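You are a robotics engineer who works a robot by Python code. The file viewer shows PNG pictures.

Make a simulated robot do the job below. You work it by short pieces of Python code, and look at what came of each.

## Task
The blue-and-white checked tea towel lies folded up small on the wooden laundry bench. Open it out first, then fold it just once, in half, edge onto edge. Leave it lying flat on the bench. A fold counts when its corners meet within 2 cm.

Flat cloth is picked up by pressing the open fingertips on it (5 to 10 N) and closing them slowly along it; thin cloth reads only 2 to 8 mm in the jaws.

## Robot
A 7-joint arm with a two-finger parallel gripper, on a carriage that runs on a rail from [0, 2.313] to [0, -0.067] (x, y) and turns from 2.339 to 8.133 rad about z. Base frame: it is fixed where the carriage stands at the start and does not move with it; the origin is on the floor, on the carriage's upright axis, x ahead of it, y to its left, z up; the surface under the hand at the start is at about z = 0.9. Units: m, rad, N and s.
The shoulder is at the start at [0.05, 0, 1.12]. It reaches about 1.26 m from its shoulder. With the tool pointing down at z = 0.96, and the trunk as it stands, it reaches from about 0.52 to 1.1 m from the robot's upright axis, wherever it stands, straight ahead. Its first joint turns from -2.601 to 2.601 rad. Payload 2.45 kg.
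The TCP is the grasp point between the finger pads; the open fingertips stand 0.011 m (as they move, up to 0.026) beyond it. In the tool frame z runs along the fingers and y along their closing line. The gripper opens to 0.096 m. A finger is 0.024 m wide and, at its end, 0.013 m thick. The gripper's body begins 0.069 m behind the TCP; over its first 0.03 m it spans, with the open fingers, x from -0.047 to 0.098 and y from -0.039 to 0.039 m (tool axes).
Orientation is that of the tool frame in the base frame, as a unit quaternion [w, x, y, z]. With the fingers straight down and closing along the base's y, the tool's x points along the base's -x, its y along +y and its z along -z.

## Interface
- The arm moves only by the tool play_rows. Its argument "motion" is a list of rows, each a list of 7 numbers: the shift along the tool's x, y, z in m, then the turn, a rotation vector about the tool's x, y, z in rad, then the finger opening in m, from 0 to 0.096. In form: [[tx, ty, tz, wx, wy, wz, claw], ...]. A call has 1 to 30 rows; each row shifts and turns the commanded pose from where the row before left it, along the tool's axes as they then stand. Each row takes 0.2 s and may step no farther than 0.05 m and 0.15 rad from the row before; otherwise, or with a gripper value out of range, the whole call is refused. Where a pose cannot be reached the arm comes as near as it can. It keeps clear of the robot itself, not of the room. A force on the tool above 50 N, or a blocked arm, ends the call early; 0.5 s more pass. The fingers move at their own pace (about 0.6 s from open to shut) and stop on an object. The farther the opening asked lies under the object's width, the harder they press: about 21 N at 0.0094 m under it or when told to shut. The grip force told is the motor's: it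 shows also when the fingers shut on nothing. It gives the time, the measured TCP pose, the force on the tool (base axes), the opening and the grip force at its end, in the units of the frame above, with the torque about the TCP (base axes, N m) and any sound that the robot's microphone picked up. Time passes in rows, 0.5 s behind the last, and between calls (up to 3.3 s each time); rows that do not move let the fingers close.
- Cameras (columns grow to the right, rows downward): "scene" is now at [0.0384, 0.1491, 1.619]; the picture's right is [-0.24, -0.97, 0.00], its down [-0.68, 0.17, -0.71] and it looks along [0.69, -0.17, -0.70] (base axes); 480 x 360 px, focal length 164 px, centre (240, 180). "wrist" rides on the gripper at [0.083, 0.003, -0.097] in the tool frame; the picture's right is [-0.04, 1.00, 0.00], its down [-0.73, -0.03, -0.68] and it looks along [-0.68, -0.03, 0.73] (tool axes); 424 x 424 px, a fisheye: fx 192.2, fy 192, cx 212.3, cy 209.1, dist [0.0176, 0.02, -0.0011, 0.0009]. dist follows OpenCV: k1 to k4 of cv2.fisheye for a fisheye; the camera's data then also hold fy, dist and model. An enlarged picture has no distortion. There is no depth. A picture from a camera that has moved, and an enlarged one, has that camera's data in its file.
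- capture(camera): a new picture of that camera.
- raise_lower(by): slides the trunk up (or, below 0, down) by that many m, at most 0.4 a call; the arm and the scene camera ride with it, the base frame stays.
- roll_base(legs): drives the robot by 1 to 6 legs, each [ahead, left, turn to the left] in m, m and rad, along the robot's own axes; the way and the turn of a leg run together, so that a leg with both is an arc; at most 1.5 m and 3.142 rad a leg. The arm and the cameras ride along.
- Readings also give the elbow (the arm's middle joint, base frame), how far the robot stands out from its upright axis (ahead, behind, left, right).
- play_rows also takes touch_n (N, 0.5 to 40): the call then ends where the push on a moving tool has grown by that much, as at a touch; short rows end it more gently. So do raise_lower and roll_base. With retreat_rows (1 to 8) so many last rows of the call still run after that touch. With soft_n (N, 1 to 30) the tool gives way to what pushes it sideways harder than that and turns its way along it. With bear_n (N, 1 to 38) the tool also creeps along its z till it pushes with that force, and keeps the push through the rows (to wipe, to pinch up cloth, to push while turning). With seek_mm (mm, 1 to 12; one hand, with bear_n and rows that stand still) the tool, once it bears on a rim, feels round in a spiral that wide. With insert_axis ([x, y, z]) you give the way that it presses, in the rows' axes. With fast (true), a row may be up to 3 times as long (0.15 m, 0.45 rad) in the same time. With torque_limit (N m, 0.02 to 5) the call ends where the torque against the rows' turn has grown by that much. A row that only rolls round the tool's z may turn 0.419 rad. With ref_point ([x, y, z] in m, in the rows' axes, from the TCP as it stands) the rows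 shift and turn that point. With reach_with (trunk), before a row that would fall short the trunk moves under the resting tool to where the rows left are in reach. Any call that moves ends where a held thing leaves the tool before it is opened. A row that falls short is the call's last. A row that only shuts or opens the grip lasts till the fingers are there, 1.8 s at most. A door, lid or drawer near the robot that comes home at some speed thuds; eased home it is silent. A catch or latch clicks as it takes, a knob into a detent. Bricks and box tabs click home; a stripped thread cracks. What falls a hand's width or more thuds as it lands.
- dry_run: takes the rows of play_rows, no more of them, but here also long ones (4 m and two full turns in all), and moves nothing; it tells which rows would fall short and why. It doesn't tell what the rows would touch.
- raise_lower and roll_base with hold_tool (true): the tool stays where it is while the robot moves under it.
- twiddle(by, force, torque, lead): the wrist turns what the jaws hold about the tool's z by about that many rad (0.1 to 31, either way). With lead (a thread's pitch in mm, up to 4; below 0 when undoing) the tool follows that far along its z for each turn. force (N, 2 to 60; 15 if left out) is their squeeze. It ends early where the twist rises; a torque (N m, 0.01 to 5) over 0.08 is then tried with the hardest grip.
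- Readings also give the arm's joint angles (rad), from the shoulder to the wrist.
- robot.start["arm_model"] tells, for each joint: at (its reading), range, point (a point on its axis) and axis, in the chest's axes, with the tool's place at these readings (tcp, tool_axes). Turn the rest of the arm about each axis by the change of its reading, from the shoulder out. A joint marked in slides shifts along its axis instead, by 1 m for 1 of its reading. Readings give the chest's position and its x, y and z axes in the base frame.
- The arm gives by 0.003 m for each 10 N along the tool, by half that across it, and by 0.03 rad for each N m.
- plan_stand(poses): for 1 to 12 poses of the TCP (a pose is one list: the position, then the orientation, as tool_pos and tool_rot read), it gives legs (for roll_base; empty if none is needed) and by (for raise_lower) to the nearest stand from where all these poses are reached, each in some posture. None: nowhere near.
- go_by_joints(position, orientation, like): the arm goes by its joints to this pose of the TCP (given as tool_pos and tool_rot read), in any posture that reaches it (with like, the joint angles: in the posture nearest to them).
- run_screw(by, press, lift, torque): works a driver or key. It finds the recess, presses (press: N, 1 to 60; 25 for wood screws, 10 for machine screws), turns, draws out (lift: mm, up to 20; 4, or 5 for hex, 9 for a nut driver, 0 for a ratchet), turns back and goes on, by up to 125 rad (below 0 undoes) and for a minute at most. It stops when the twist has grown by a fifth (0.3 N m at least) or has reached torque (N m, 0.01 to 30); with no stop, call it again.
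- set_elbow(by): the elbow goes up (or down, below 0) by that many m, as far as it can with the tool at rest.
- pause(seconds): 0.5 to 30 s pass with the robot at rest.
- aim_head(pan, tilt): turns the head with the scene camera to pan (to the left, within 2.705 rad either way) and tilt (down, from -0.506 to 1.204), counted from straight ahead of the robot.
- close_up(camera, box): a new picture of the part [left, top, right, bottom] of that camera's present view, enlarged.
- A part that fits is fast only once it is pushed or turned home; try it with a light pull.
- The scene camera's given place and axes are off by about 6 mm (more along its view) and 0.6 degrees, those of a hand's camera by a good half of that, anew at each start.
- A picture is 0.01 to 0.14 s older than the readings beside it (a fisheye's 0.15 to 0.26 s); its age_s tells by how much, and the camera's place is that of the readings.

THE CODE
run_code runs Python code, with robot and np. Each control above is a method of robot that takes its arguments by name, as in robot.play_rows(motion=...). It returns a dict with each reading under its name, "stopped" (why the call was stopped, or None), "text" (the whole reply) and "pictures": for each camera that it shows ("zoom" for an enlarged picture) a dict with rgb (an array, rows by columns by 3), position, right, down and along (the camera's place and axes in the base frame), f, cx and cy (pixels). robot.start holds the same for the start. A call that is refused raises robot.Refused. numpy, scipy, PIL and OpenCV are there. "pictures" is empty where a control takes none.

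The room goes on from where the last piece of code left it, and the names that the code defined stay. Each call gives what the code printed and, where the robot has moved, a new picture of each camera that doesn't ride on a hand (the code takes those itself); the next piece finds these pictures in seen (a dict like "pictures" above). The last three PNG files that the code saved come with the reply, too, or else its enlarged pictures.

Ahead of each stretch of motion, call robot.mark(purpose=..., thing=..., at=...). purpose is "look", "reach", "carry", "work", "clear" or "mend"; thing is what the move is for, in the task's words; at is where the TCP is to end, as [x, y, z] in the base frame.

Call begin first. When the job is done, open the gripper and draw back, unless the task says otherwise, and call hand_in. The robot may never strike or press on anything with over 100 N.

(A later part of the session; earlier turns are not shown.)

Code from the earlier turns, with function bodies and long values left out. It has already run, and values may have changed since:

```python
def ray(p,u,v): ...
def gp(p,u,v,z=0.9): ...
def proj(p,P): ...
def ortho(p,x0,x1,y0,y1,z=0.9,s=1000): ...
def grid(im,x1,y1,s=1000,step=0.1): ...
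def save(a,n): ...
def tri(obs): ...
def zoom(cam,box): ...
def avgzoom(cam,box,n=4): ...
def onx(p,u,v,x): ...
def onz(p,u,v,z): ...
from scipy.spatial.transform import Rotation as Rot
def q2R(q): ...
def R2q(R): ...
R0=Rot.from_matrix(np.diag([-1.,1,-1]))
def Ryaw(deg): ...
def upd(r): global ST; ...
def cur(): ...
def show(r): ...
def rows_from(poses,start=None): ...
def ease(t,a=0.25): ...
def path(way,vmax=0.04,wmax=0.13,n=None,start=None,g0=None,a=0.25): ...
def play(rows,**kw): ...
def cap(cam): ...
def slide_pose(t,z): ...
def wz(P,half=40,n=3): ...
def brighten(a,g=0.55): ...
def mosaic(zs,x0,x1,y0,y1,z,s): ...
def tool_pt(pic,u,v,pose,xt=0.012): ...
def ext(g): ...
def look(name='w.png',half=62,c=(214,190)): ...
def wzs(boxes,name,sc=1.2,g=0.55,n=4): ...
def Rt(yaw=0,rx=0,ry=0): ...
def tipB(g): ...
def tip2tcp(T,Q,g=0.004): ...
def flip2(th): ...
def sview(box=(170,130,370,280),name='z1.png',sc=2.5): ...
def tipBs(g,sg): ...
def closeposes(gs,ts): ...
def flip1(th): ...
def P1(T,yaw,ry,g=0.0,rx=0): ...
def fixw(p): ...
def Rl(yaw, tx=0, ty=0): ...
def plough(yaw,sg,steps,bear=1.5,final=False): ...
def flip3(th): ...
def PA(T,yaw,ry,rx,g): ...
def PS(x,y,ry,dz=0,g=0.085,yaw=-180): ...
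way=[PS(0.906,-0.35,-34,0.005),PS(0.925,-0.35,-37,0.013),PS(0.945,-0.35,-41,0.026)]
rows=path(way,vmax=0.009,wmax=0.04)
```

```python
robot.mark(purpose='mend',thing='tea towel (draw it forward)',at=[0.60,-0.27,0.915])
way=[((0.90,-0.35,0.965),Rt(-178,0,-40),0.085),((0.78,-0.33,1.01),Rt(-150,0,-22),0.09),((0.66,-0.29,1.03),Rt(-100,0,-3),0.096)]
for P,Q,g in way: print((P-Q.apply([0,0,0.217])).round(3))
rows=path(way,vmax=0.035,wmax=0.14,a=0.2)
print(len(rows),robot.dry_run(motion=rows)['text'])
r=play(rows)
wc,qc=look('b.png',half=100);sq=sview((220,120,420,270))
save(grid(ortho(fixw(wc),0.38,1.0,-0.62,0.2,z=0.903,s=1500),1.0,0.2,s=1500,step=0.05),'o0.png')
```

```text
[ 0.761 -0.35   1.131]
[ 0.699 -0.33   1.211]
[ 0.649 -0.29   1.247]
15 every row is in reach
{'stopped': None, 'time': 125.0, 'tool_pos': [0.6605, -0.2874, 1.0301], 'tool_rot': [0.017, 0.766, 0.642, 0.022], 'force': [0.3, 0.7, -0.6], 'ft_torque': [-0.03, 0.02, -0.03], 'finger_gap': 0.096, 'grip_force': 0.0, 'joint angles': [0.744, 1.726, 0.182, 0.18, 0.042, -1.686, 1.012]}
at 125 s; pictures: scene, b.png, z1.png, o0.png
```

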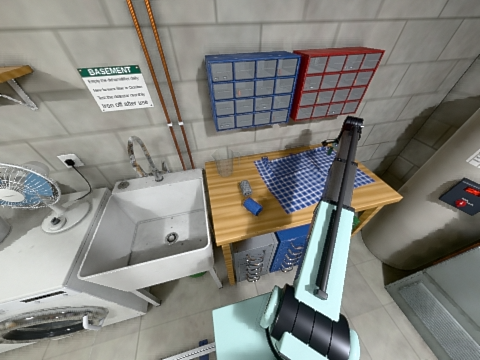

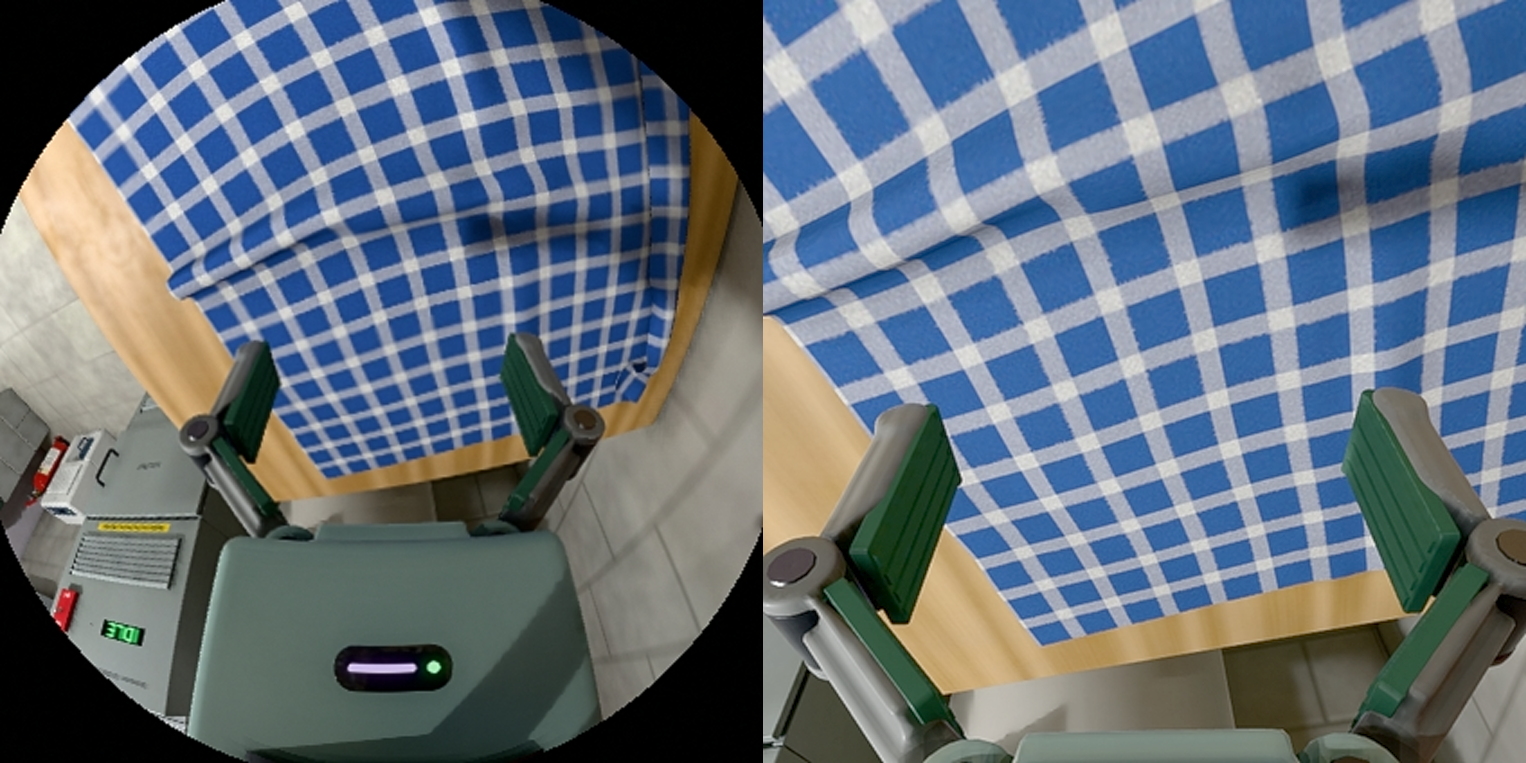

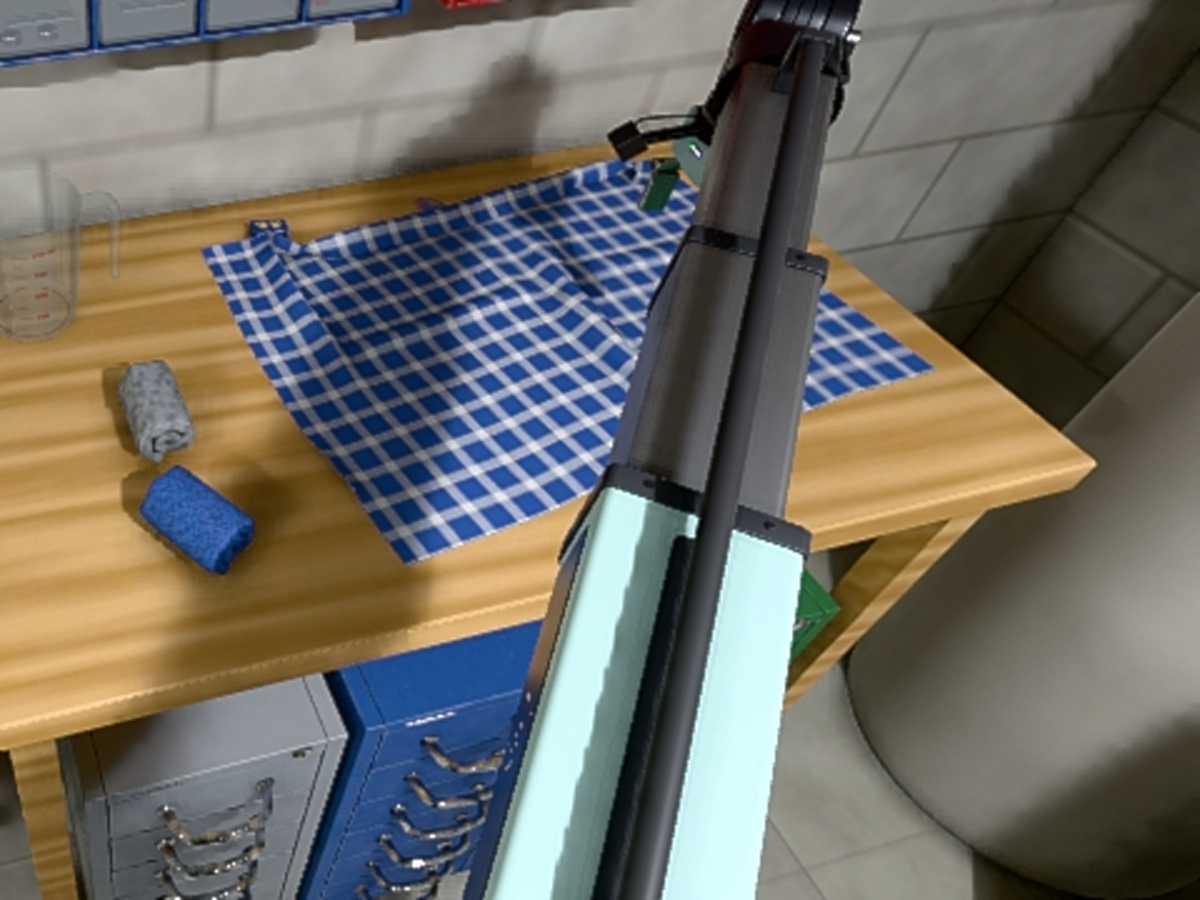

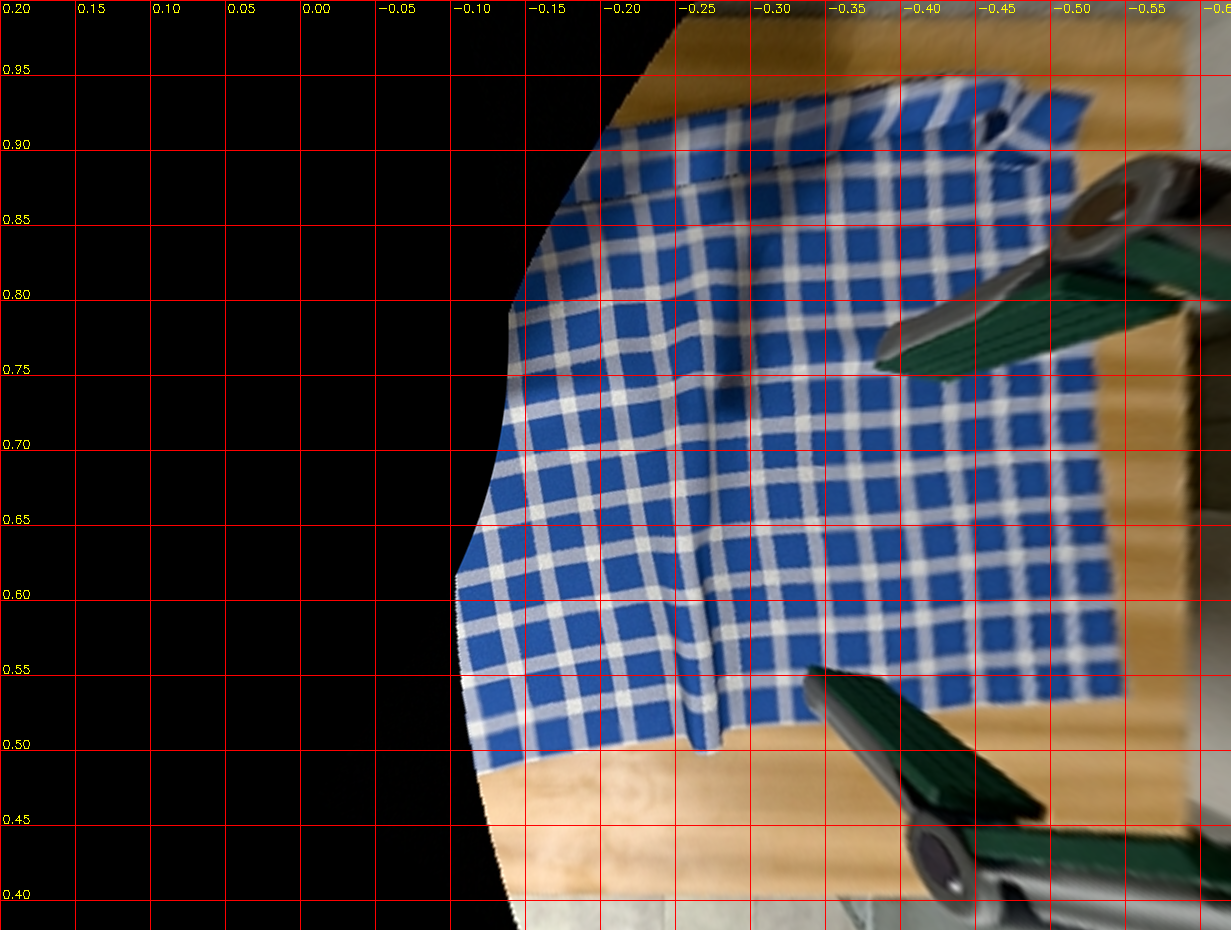

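```python
rows=path([((0.615,-0.33,0.96),Rl(-88),0.096),((0.61,-0.335,0.922),Rl(-86),0.096)],vmax=0.025)
r=play(rows)
r=play([[0,0,0.003,0,0,0,0.096]]*7,touch_n=2.5)
p,R=cur()
rows=[[0,0,0,0,0,0,0.096]]*2+path([((0.475,-0.34,p[2]),Rl(-90),0.096)],vmax=0.014)
r=play(rows,bear_n=4)
wc,qc=look('b.png',half=100);sq=sview((220,120,420,270))
save(grid(ortho(sq,0.35,1.05,-0.65,0.3,z=0.903,s=1400),1.05,0.3,s=1400,step=0.05),'o1.png')
```

```text
{'stopped': None, 'time': 127.1, 'tool_pos': [0.6094, -0.3361, 0.9224], 'tool_rot': [-0.001, 0.683, 0.73, 0.002], 'force': [0.9, 0.6, -1.0], 'ft_torque': [-0.04, -0.01, -0.02], 'finger_gap': 0.096, 'grip_force': 0.1, 'joint angles': [0.819, 1.595, 0.18, 0.178, 0.003, -1.595, 0.684]}
{'stopped': "stopped in row 6: the force on the tool changed by as much as was asked; the commanded pose now lies on the row's line, as far along as the tool got", 'time': 128.7, 'tool_pos': [0.6077, -0.335, 0.9124], 'tool_rot': [-0.001, 0.683, 0.73, 0.002], 'force': [0.3, 0.7, 0.5], 'ft_torque': [-0.01, 0.03, 0.02], 'finger_gap': 0.096, 'grip_force': 0.0, 'joint angles': [0.82, 1.581, 0.18, 0.178, 0.003, -1.583, 0.684]}
{'stopped': None, 'time': 132.1, 'tool_pos': [0.4767, -0.3411, 0.9125], 'tool_rot': [0.003, 0.705, 0.709, 0.001], 'force': [1.4, -0.3, 4.3], 'ft_torque': [0.0, -0.08, -0.04], 'finger_gap': 0.0965, 'grip_force': 0.8, 'joint angles': [0.955, 1.581, 0.14, 0.136, 0.003, -1.578, 0.611]}
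at 132 s; pictures: scene, b.png, z1.png, o1.png
```

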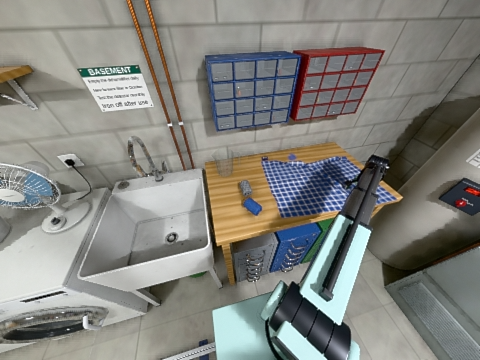

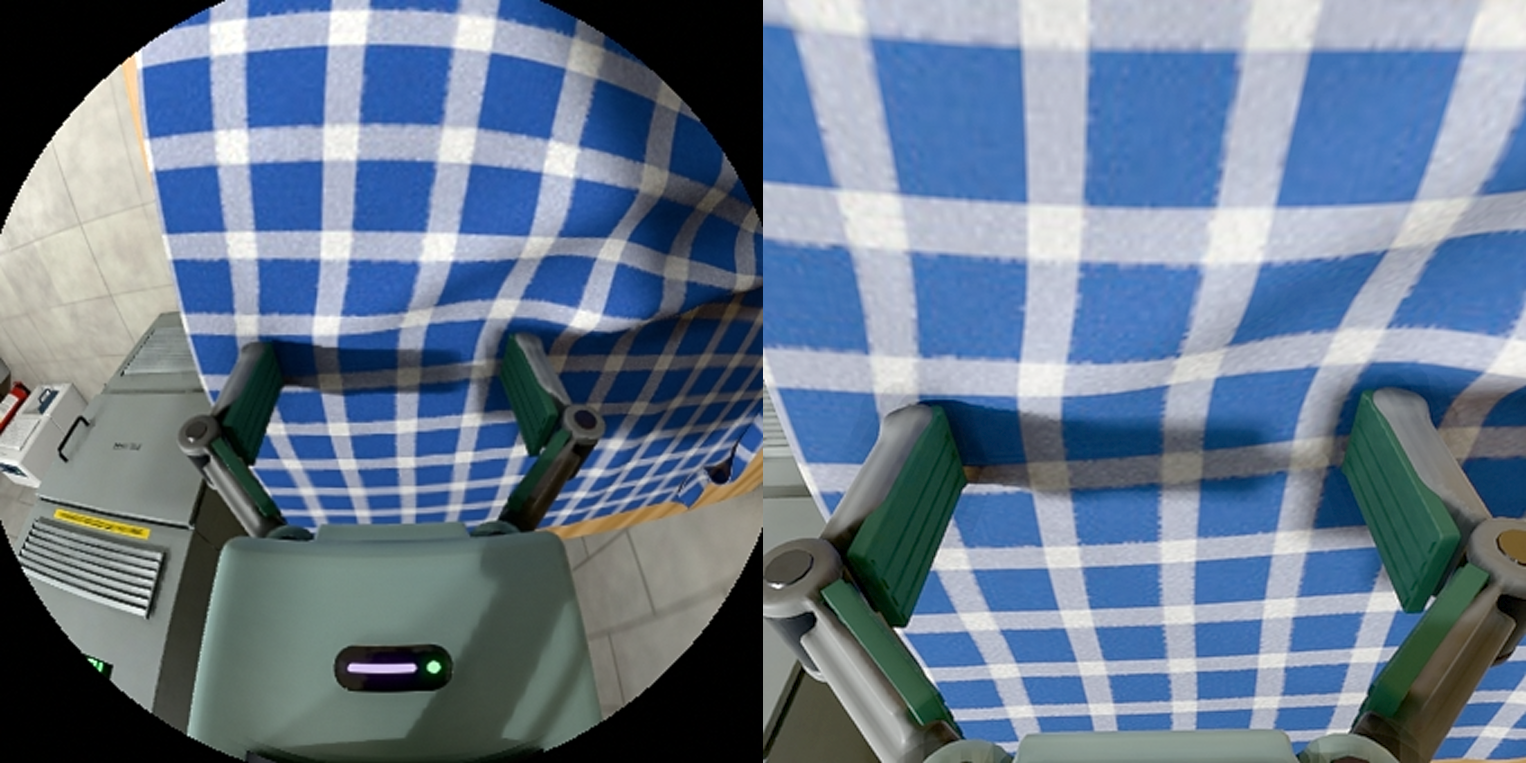

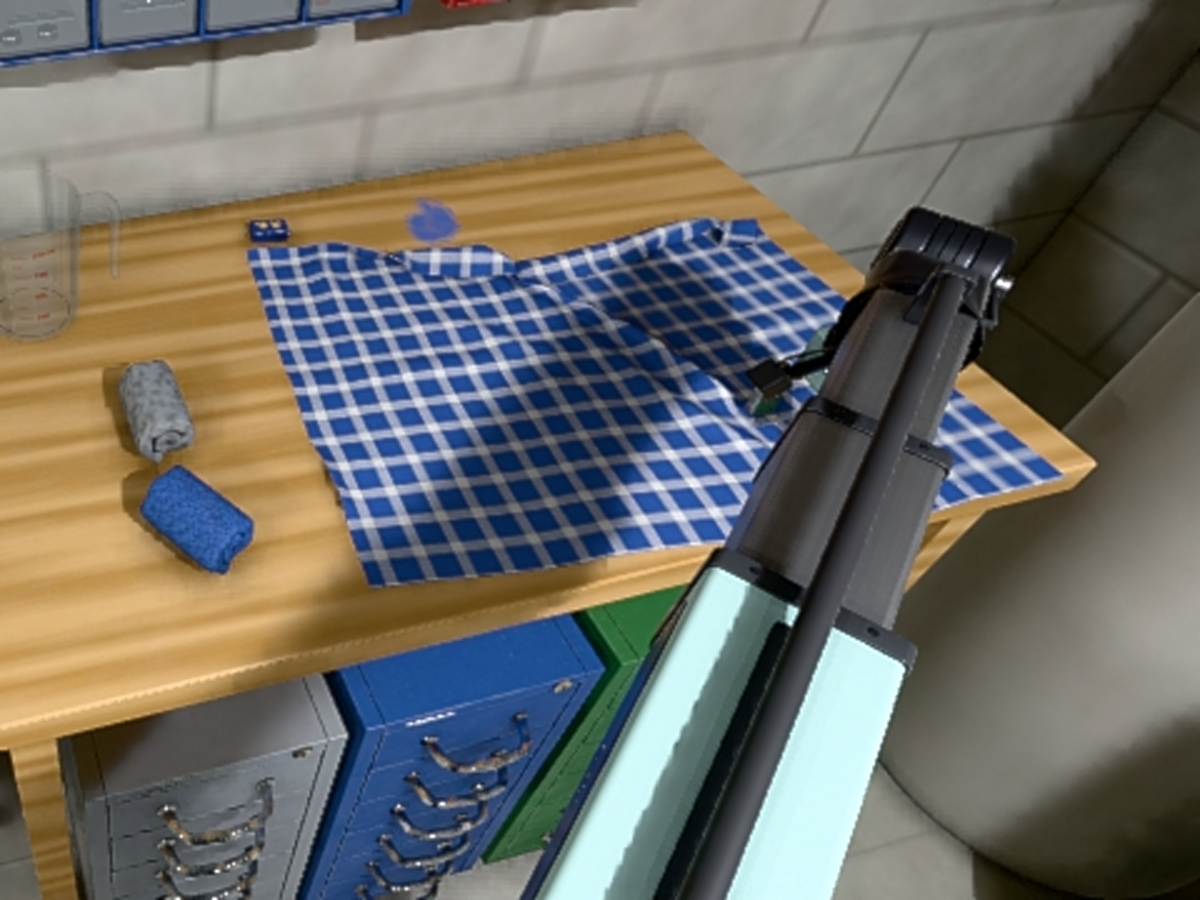

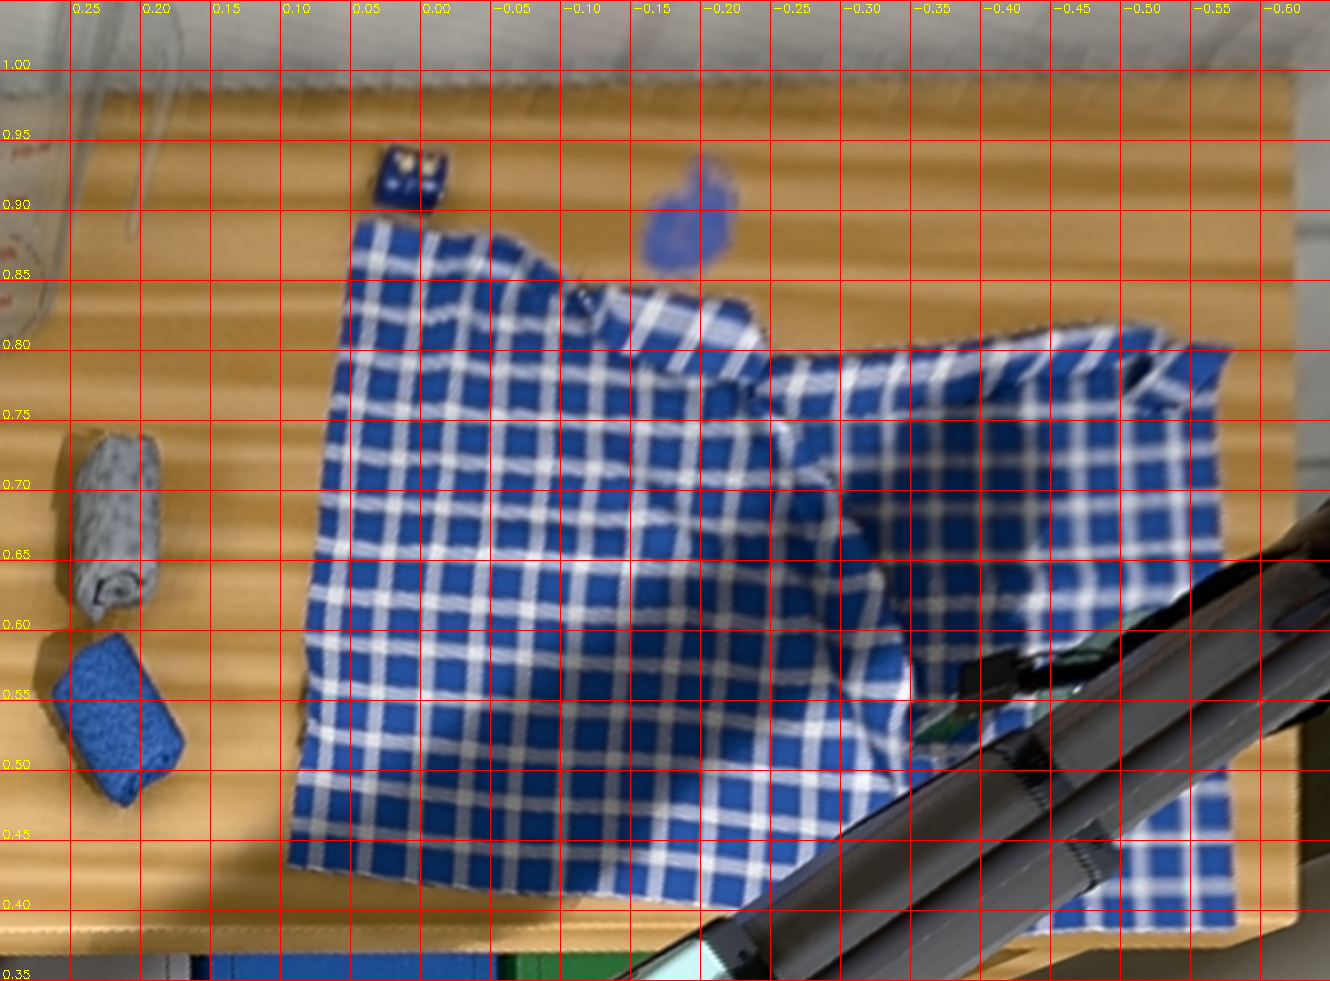

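```python
robot.mark(purpose='mend',thing='tea towel (draw the back edge taut)',at=[0.86,0.025,0.927])
p,R=cur()
way=[((0.48,-0.337,0.95),Rl(-88),0.096),((0.62,-0.2,1.0),Rt(-55,0,-6),0.07),((0.79,-0.02,0.98),Rt(-14,0,-19),0.04),((0.845,0.02,0.955),Rt(-6,0,-22),0.03)]
for P,Q,g in way: print((P-Q.apply([0,0,0.217])).round(3))
rows=path(way,vmax=0.042,wmax=0.14,a=0.2)
print(len(rows),robot.dry_run(motion=rows)['text'])
r=play(rows)
wc,qc=look('b.png',half=100);sq=sview((220,120,420,270))
save(grid(ortho(fixw(wc),0.7,1.0,-0.35,0.25,z=0.902,s=2200),1.0,0.25,s=2200,step=0.05),'o0.png')
```

```text
[ 0.48  -0.337  1.167]
[ 0.597 -0.2    1.216]
[ 0.719 -0.02   1.185]
[0.764 0.02  1.156]
18 every row is in reach
{'stopped': None, 'time': 136.2, 'tool_pos': [0.8466, 0.0186, 0.9495], 'tool_rot': [0.188, 0.054, 0.981, 0.009], 'force': [0.1, 0.3, 0.4], 'ft_torque': [0.01, 0.02, -0.01], 'finger_gap': 0.0296, 'grip_force': 0.1, 'joint angles': [0.325, 1.611, 0.15, 0.147, 0.119, -1.251, -0.229]}
at 136 s; pictures: scene, b.png, z1.png, o0.png
```

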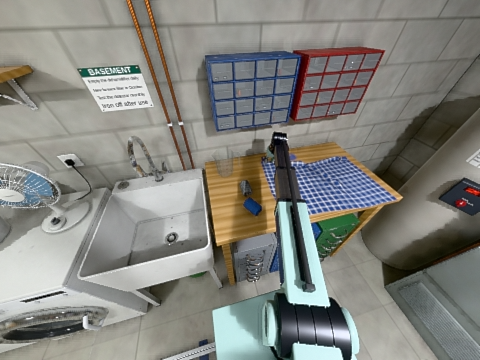

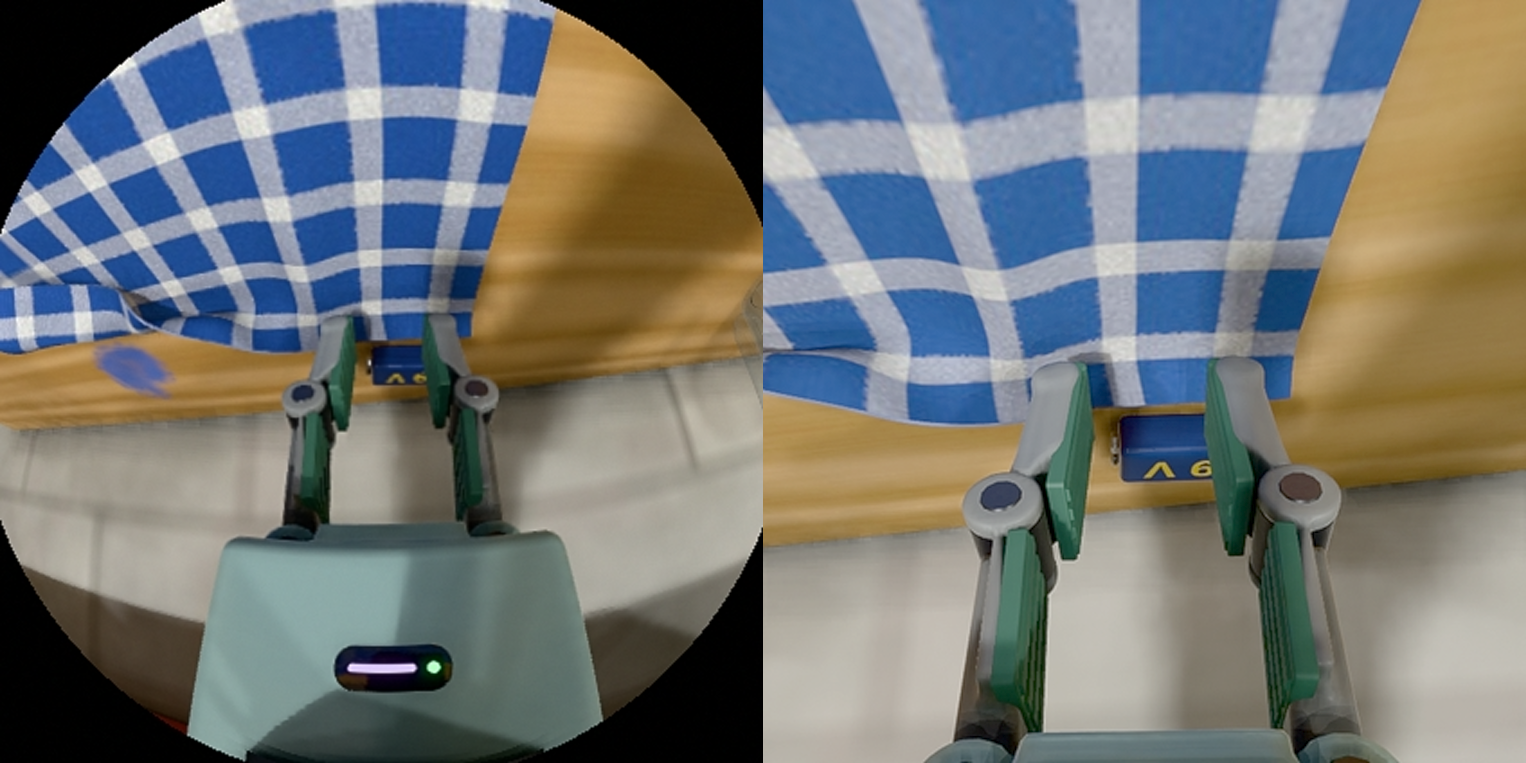

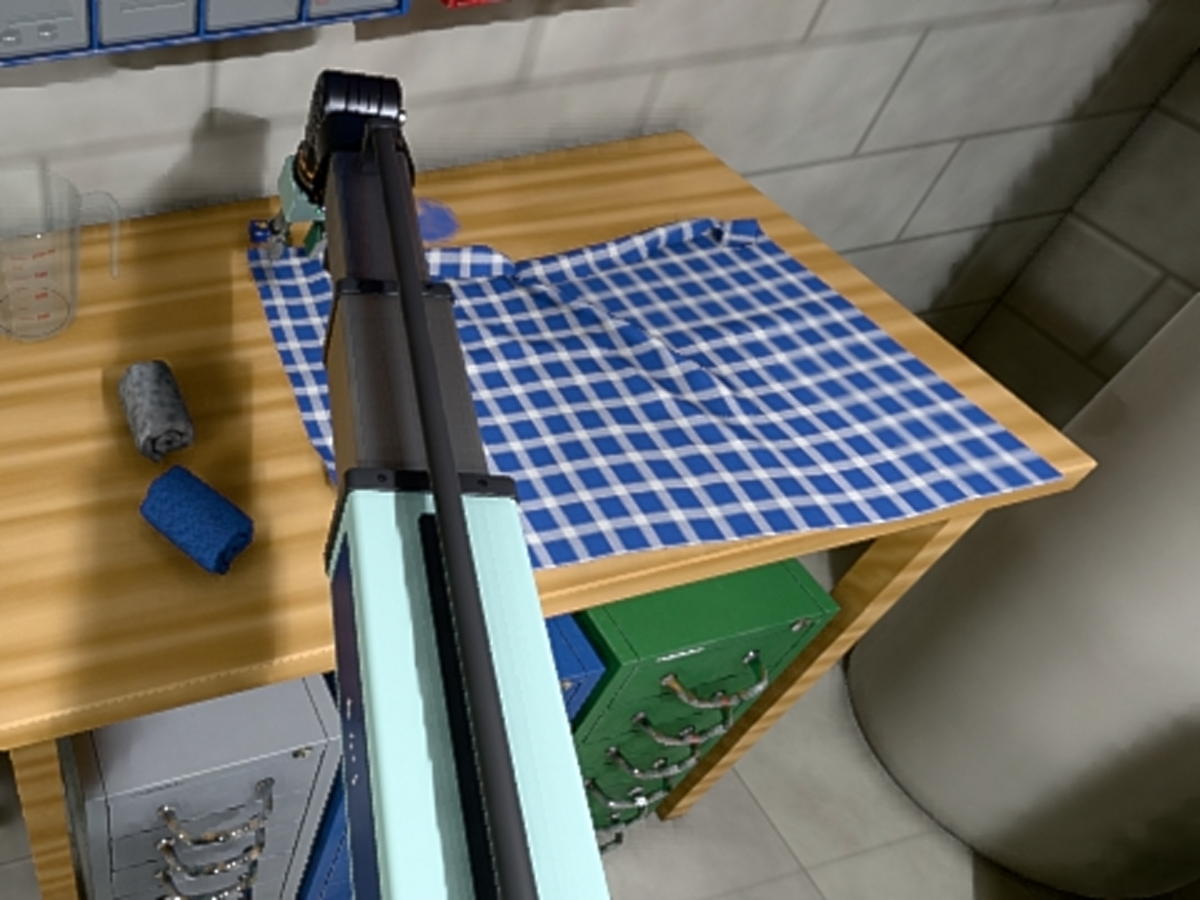

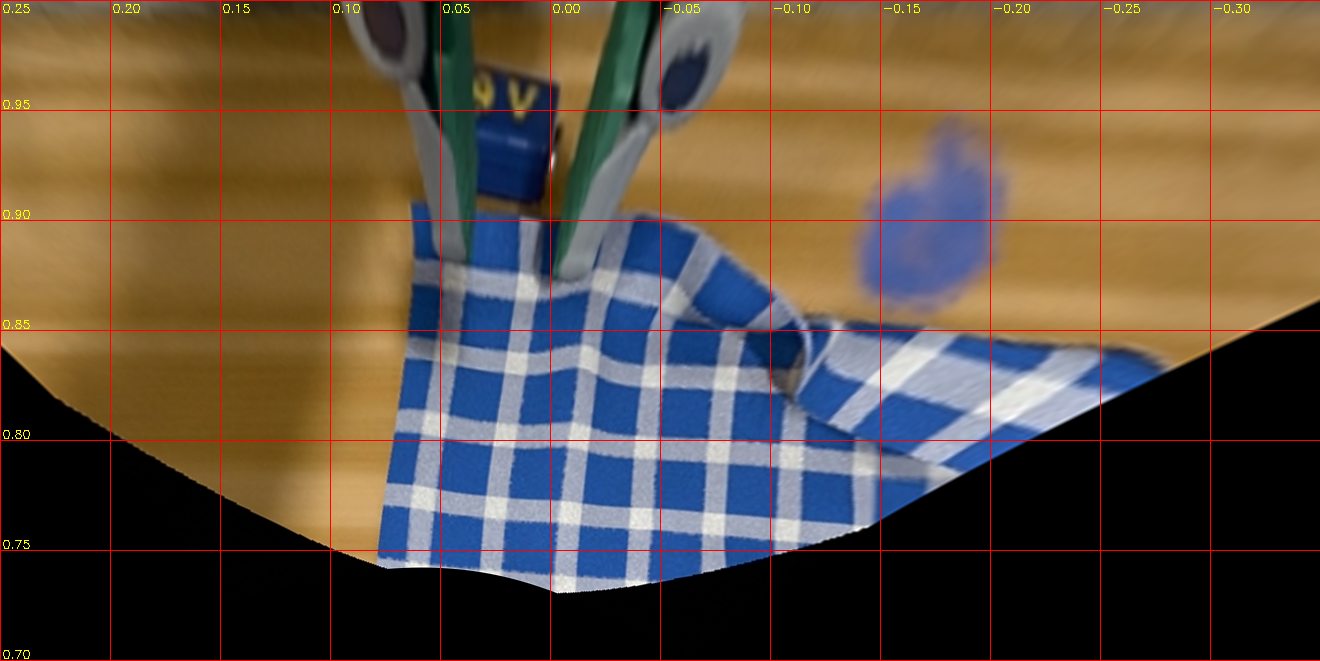

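```python
def PT(x,y,z,yaw,ry,g):
    Q=Rot.from_euler('z',yaw,degrees=True)*Rot.from_euler('y',ry,degrees=True)*R0
    return (np.array([x,y,z])-Q.apply([0,0,ext(g)]),Q,g)
r=play(path([PT(0.874,0.025,0.913,-6,-24,0.03)],vmax=0.008,wmax=0.03))
p,R=cur();d=R.inv().apply([0,0,-0.002])
r=play([[*map(float,d),0,0,0,0.03]]*7,touch_n=2.5)
p,R=cur();zt=(p+R.apply([0,0,ext(0.03)]))[2];print(zt)
rows=[[0,0,0,0,0,0,0.03]]*2+path([PT(0.868,0.06,zt,-5,-24,0.03),PT(0.858,0.118,zt,-2,-24,0.03)],vmax=0.012)
r=play(rows,bear_n=4)
wc,qc=look('b.png',half=100);sq=sview((220,120,420,270))
save(grid(ortho(sq,0.35,1.05,-0.65,0.3,z=0.903,s=1400),1.05,0.3,s=1400,step=0.05),'o1.png')
```

```text
{'stopped': None, 'time': 137.3, 'tool_pos': [0.8633, 0.0259, 0.9365], 'tool_rot': [0.208, 0.051, 0.977, -0.01], 'force': [-0.2, -0.1, 0.5], 'ft_torque': [-0.01, -0.02, -0.01], 'finger_gap': 0.0296, 'grip_force': 0.2, 'joint angles': [0.302, 1.59, 0.152, 0.148, 0.089, -1.182, -0.215]}
{'stopped': "stopped in row 7: the force on the tool changed by as much as was asked; the commanded pose now lies on the row's line, as far along as the tool got", 'time': 139.5, 'tool_pos': [0.8632, 0.0256, 0.9295], 'tool_rot': [0.208, 0.051, 0.977, -0.01], 'force': [-0.6, -0.3, 1.5], 'ft_torque': [-0.01, -0.03, -0.01], 'finger_gap': 0.0296, 'grip_force': 0.0, 'joint angles': [0.302, 1.581, 0.152, 0.148, 0.089, -1.171, -0.215]}
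0.9058513363748093
{'stopped': None, 'time': 142.5, 'tool_pos': [0.8487, 0.1165, 0.9287], 'tool_rot': [0.209, 0.017, 0.978, -0.009], 'force': [0.0, -1.9, 6.7], 'ft_torque': [-0.07, -0.01, 0.01], 'finger_gap': 0.0301, 'grip_force': 0.0, 'joint angles': [0.194, 1.58, 0.133, 0.131, 0.059, -1.162, -0.169]}
at 143 s; pictures: scene, b.png, z1.png, o1.png
```

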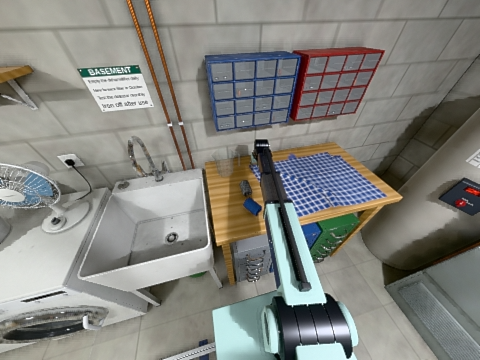

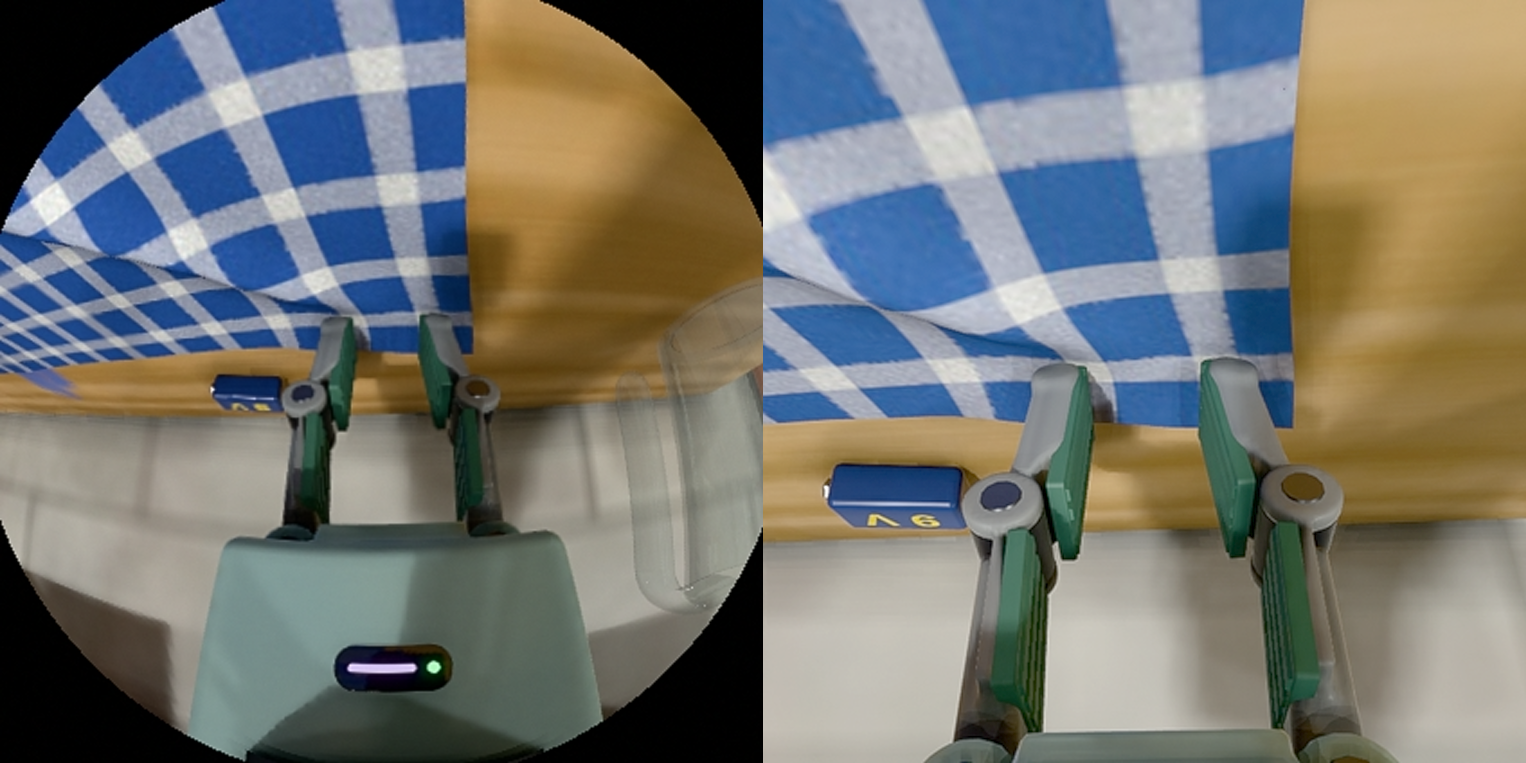

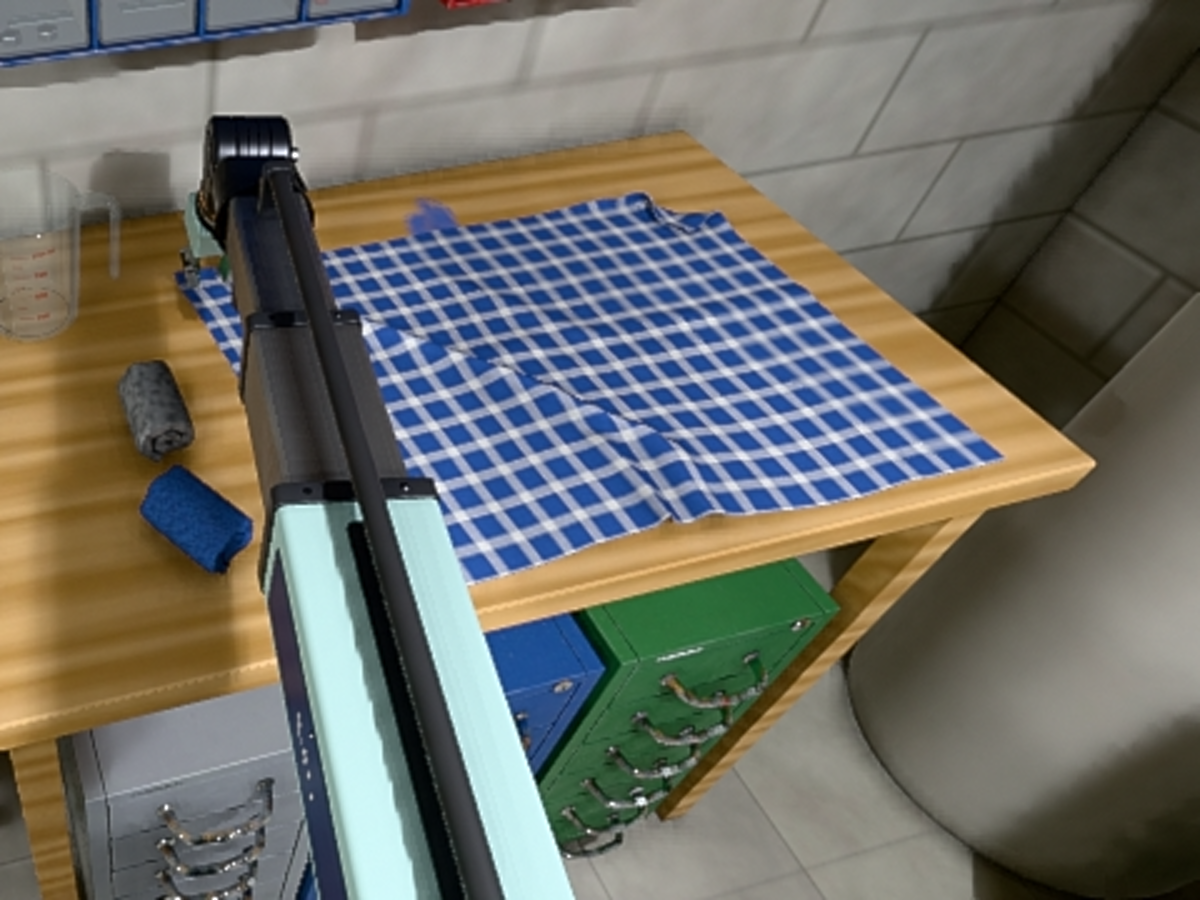

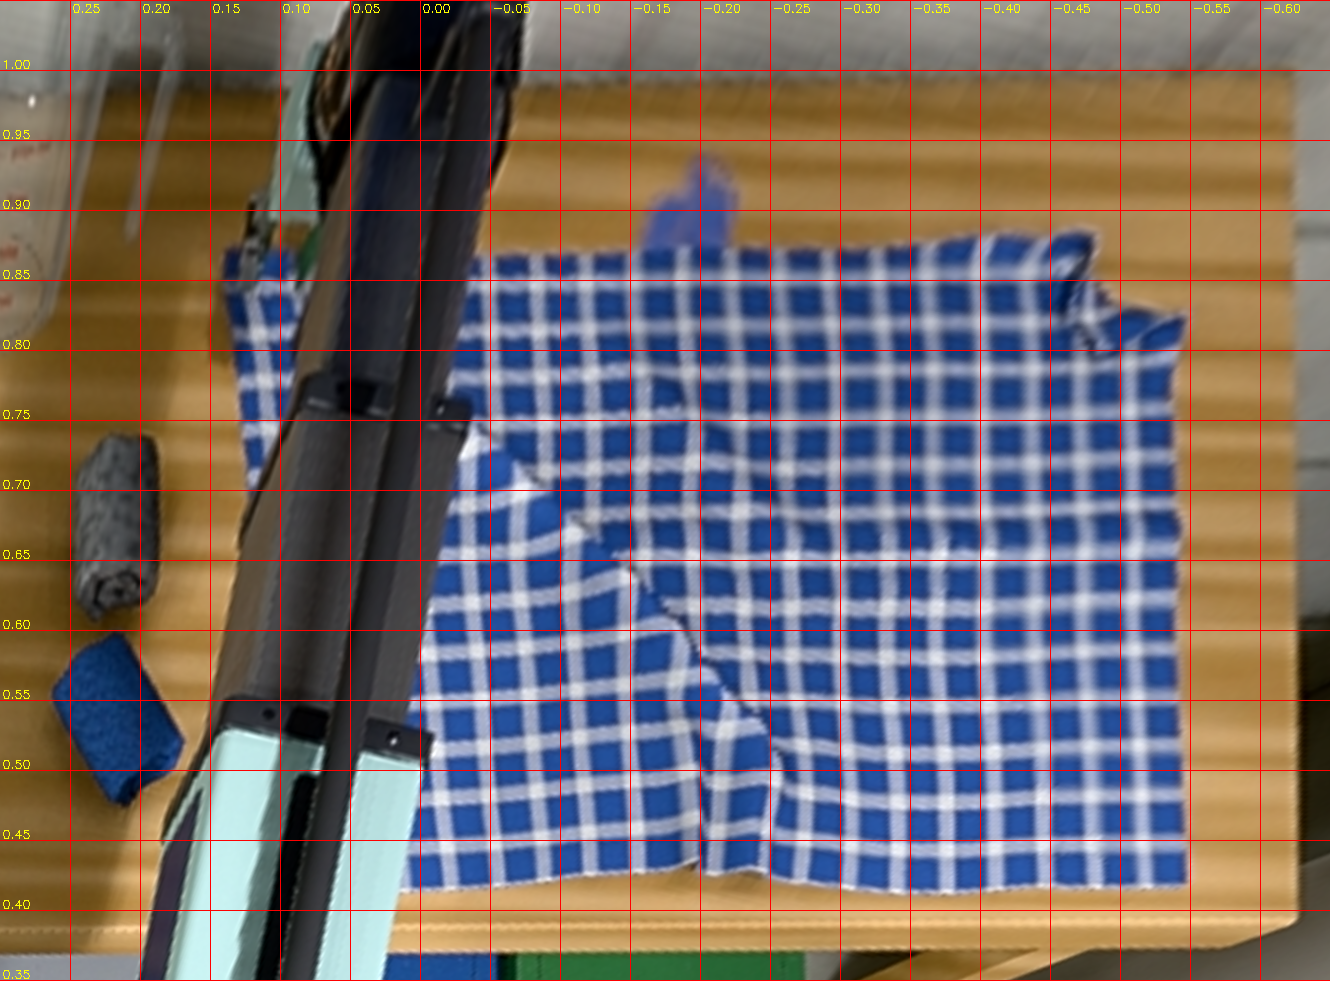

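```python
robot.mark(purpose='mend',thing='tea towel (smooth out the ridge)',at=[0.47,0.06,0.927])
way=[PT(0.852,0.118,0.925,-2,-24,0.03),PT(0.76,0.10,0.97,0,-16,0.03),PT(0.57,0.07,0.975,3,6,0.03),PT(0.475,0.055,0.94,5,15,0.03)]
for P,Q,g in way: print((P-Q.apply([0,0,0.217])).round(3))
rows=path(way,vmax=0.042,wmax=0.12,a=0.2)
print(len(rows),robot.dry_run(motion=rows)['text'])
r=play(rows)
wc,qc=look('b.png',half=100);sq=sview((220,120,420,270))
save(grid(ortho(fixw(wc),0.35,0.95,-0.35,0.3,z=0.902,s=1600),0.95,0.3,s=1600,step=0.05),'o0.png')
```

```text
[0.753 0.121 1.147]
[0.693 0.1   1.203]
[0.595 0.071 1.217]
[0.538 0.06  1.175]
13 every row is in reach
{'stopped': None, 'time': 145.7, 'tool_pos': [0.4831, 0.0541, 0.9628], 'tool_rot': [-0.13, -0.046, 0.99, 0.001], 'force': [0.1, 1.1, 1.3], 'ft_torque': [-0.01, 0.01, 0.0], 'finger_gap': 0.0295, 'grip_force': 0.2, 'joint angles': [0.394, 1.669, 0.037, 0.035, -0.115, -1.902, -0.51]}
at 146 s; pictures: scene, b.png, z1.png, o0.png
```

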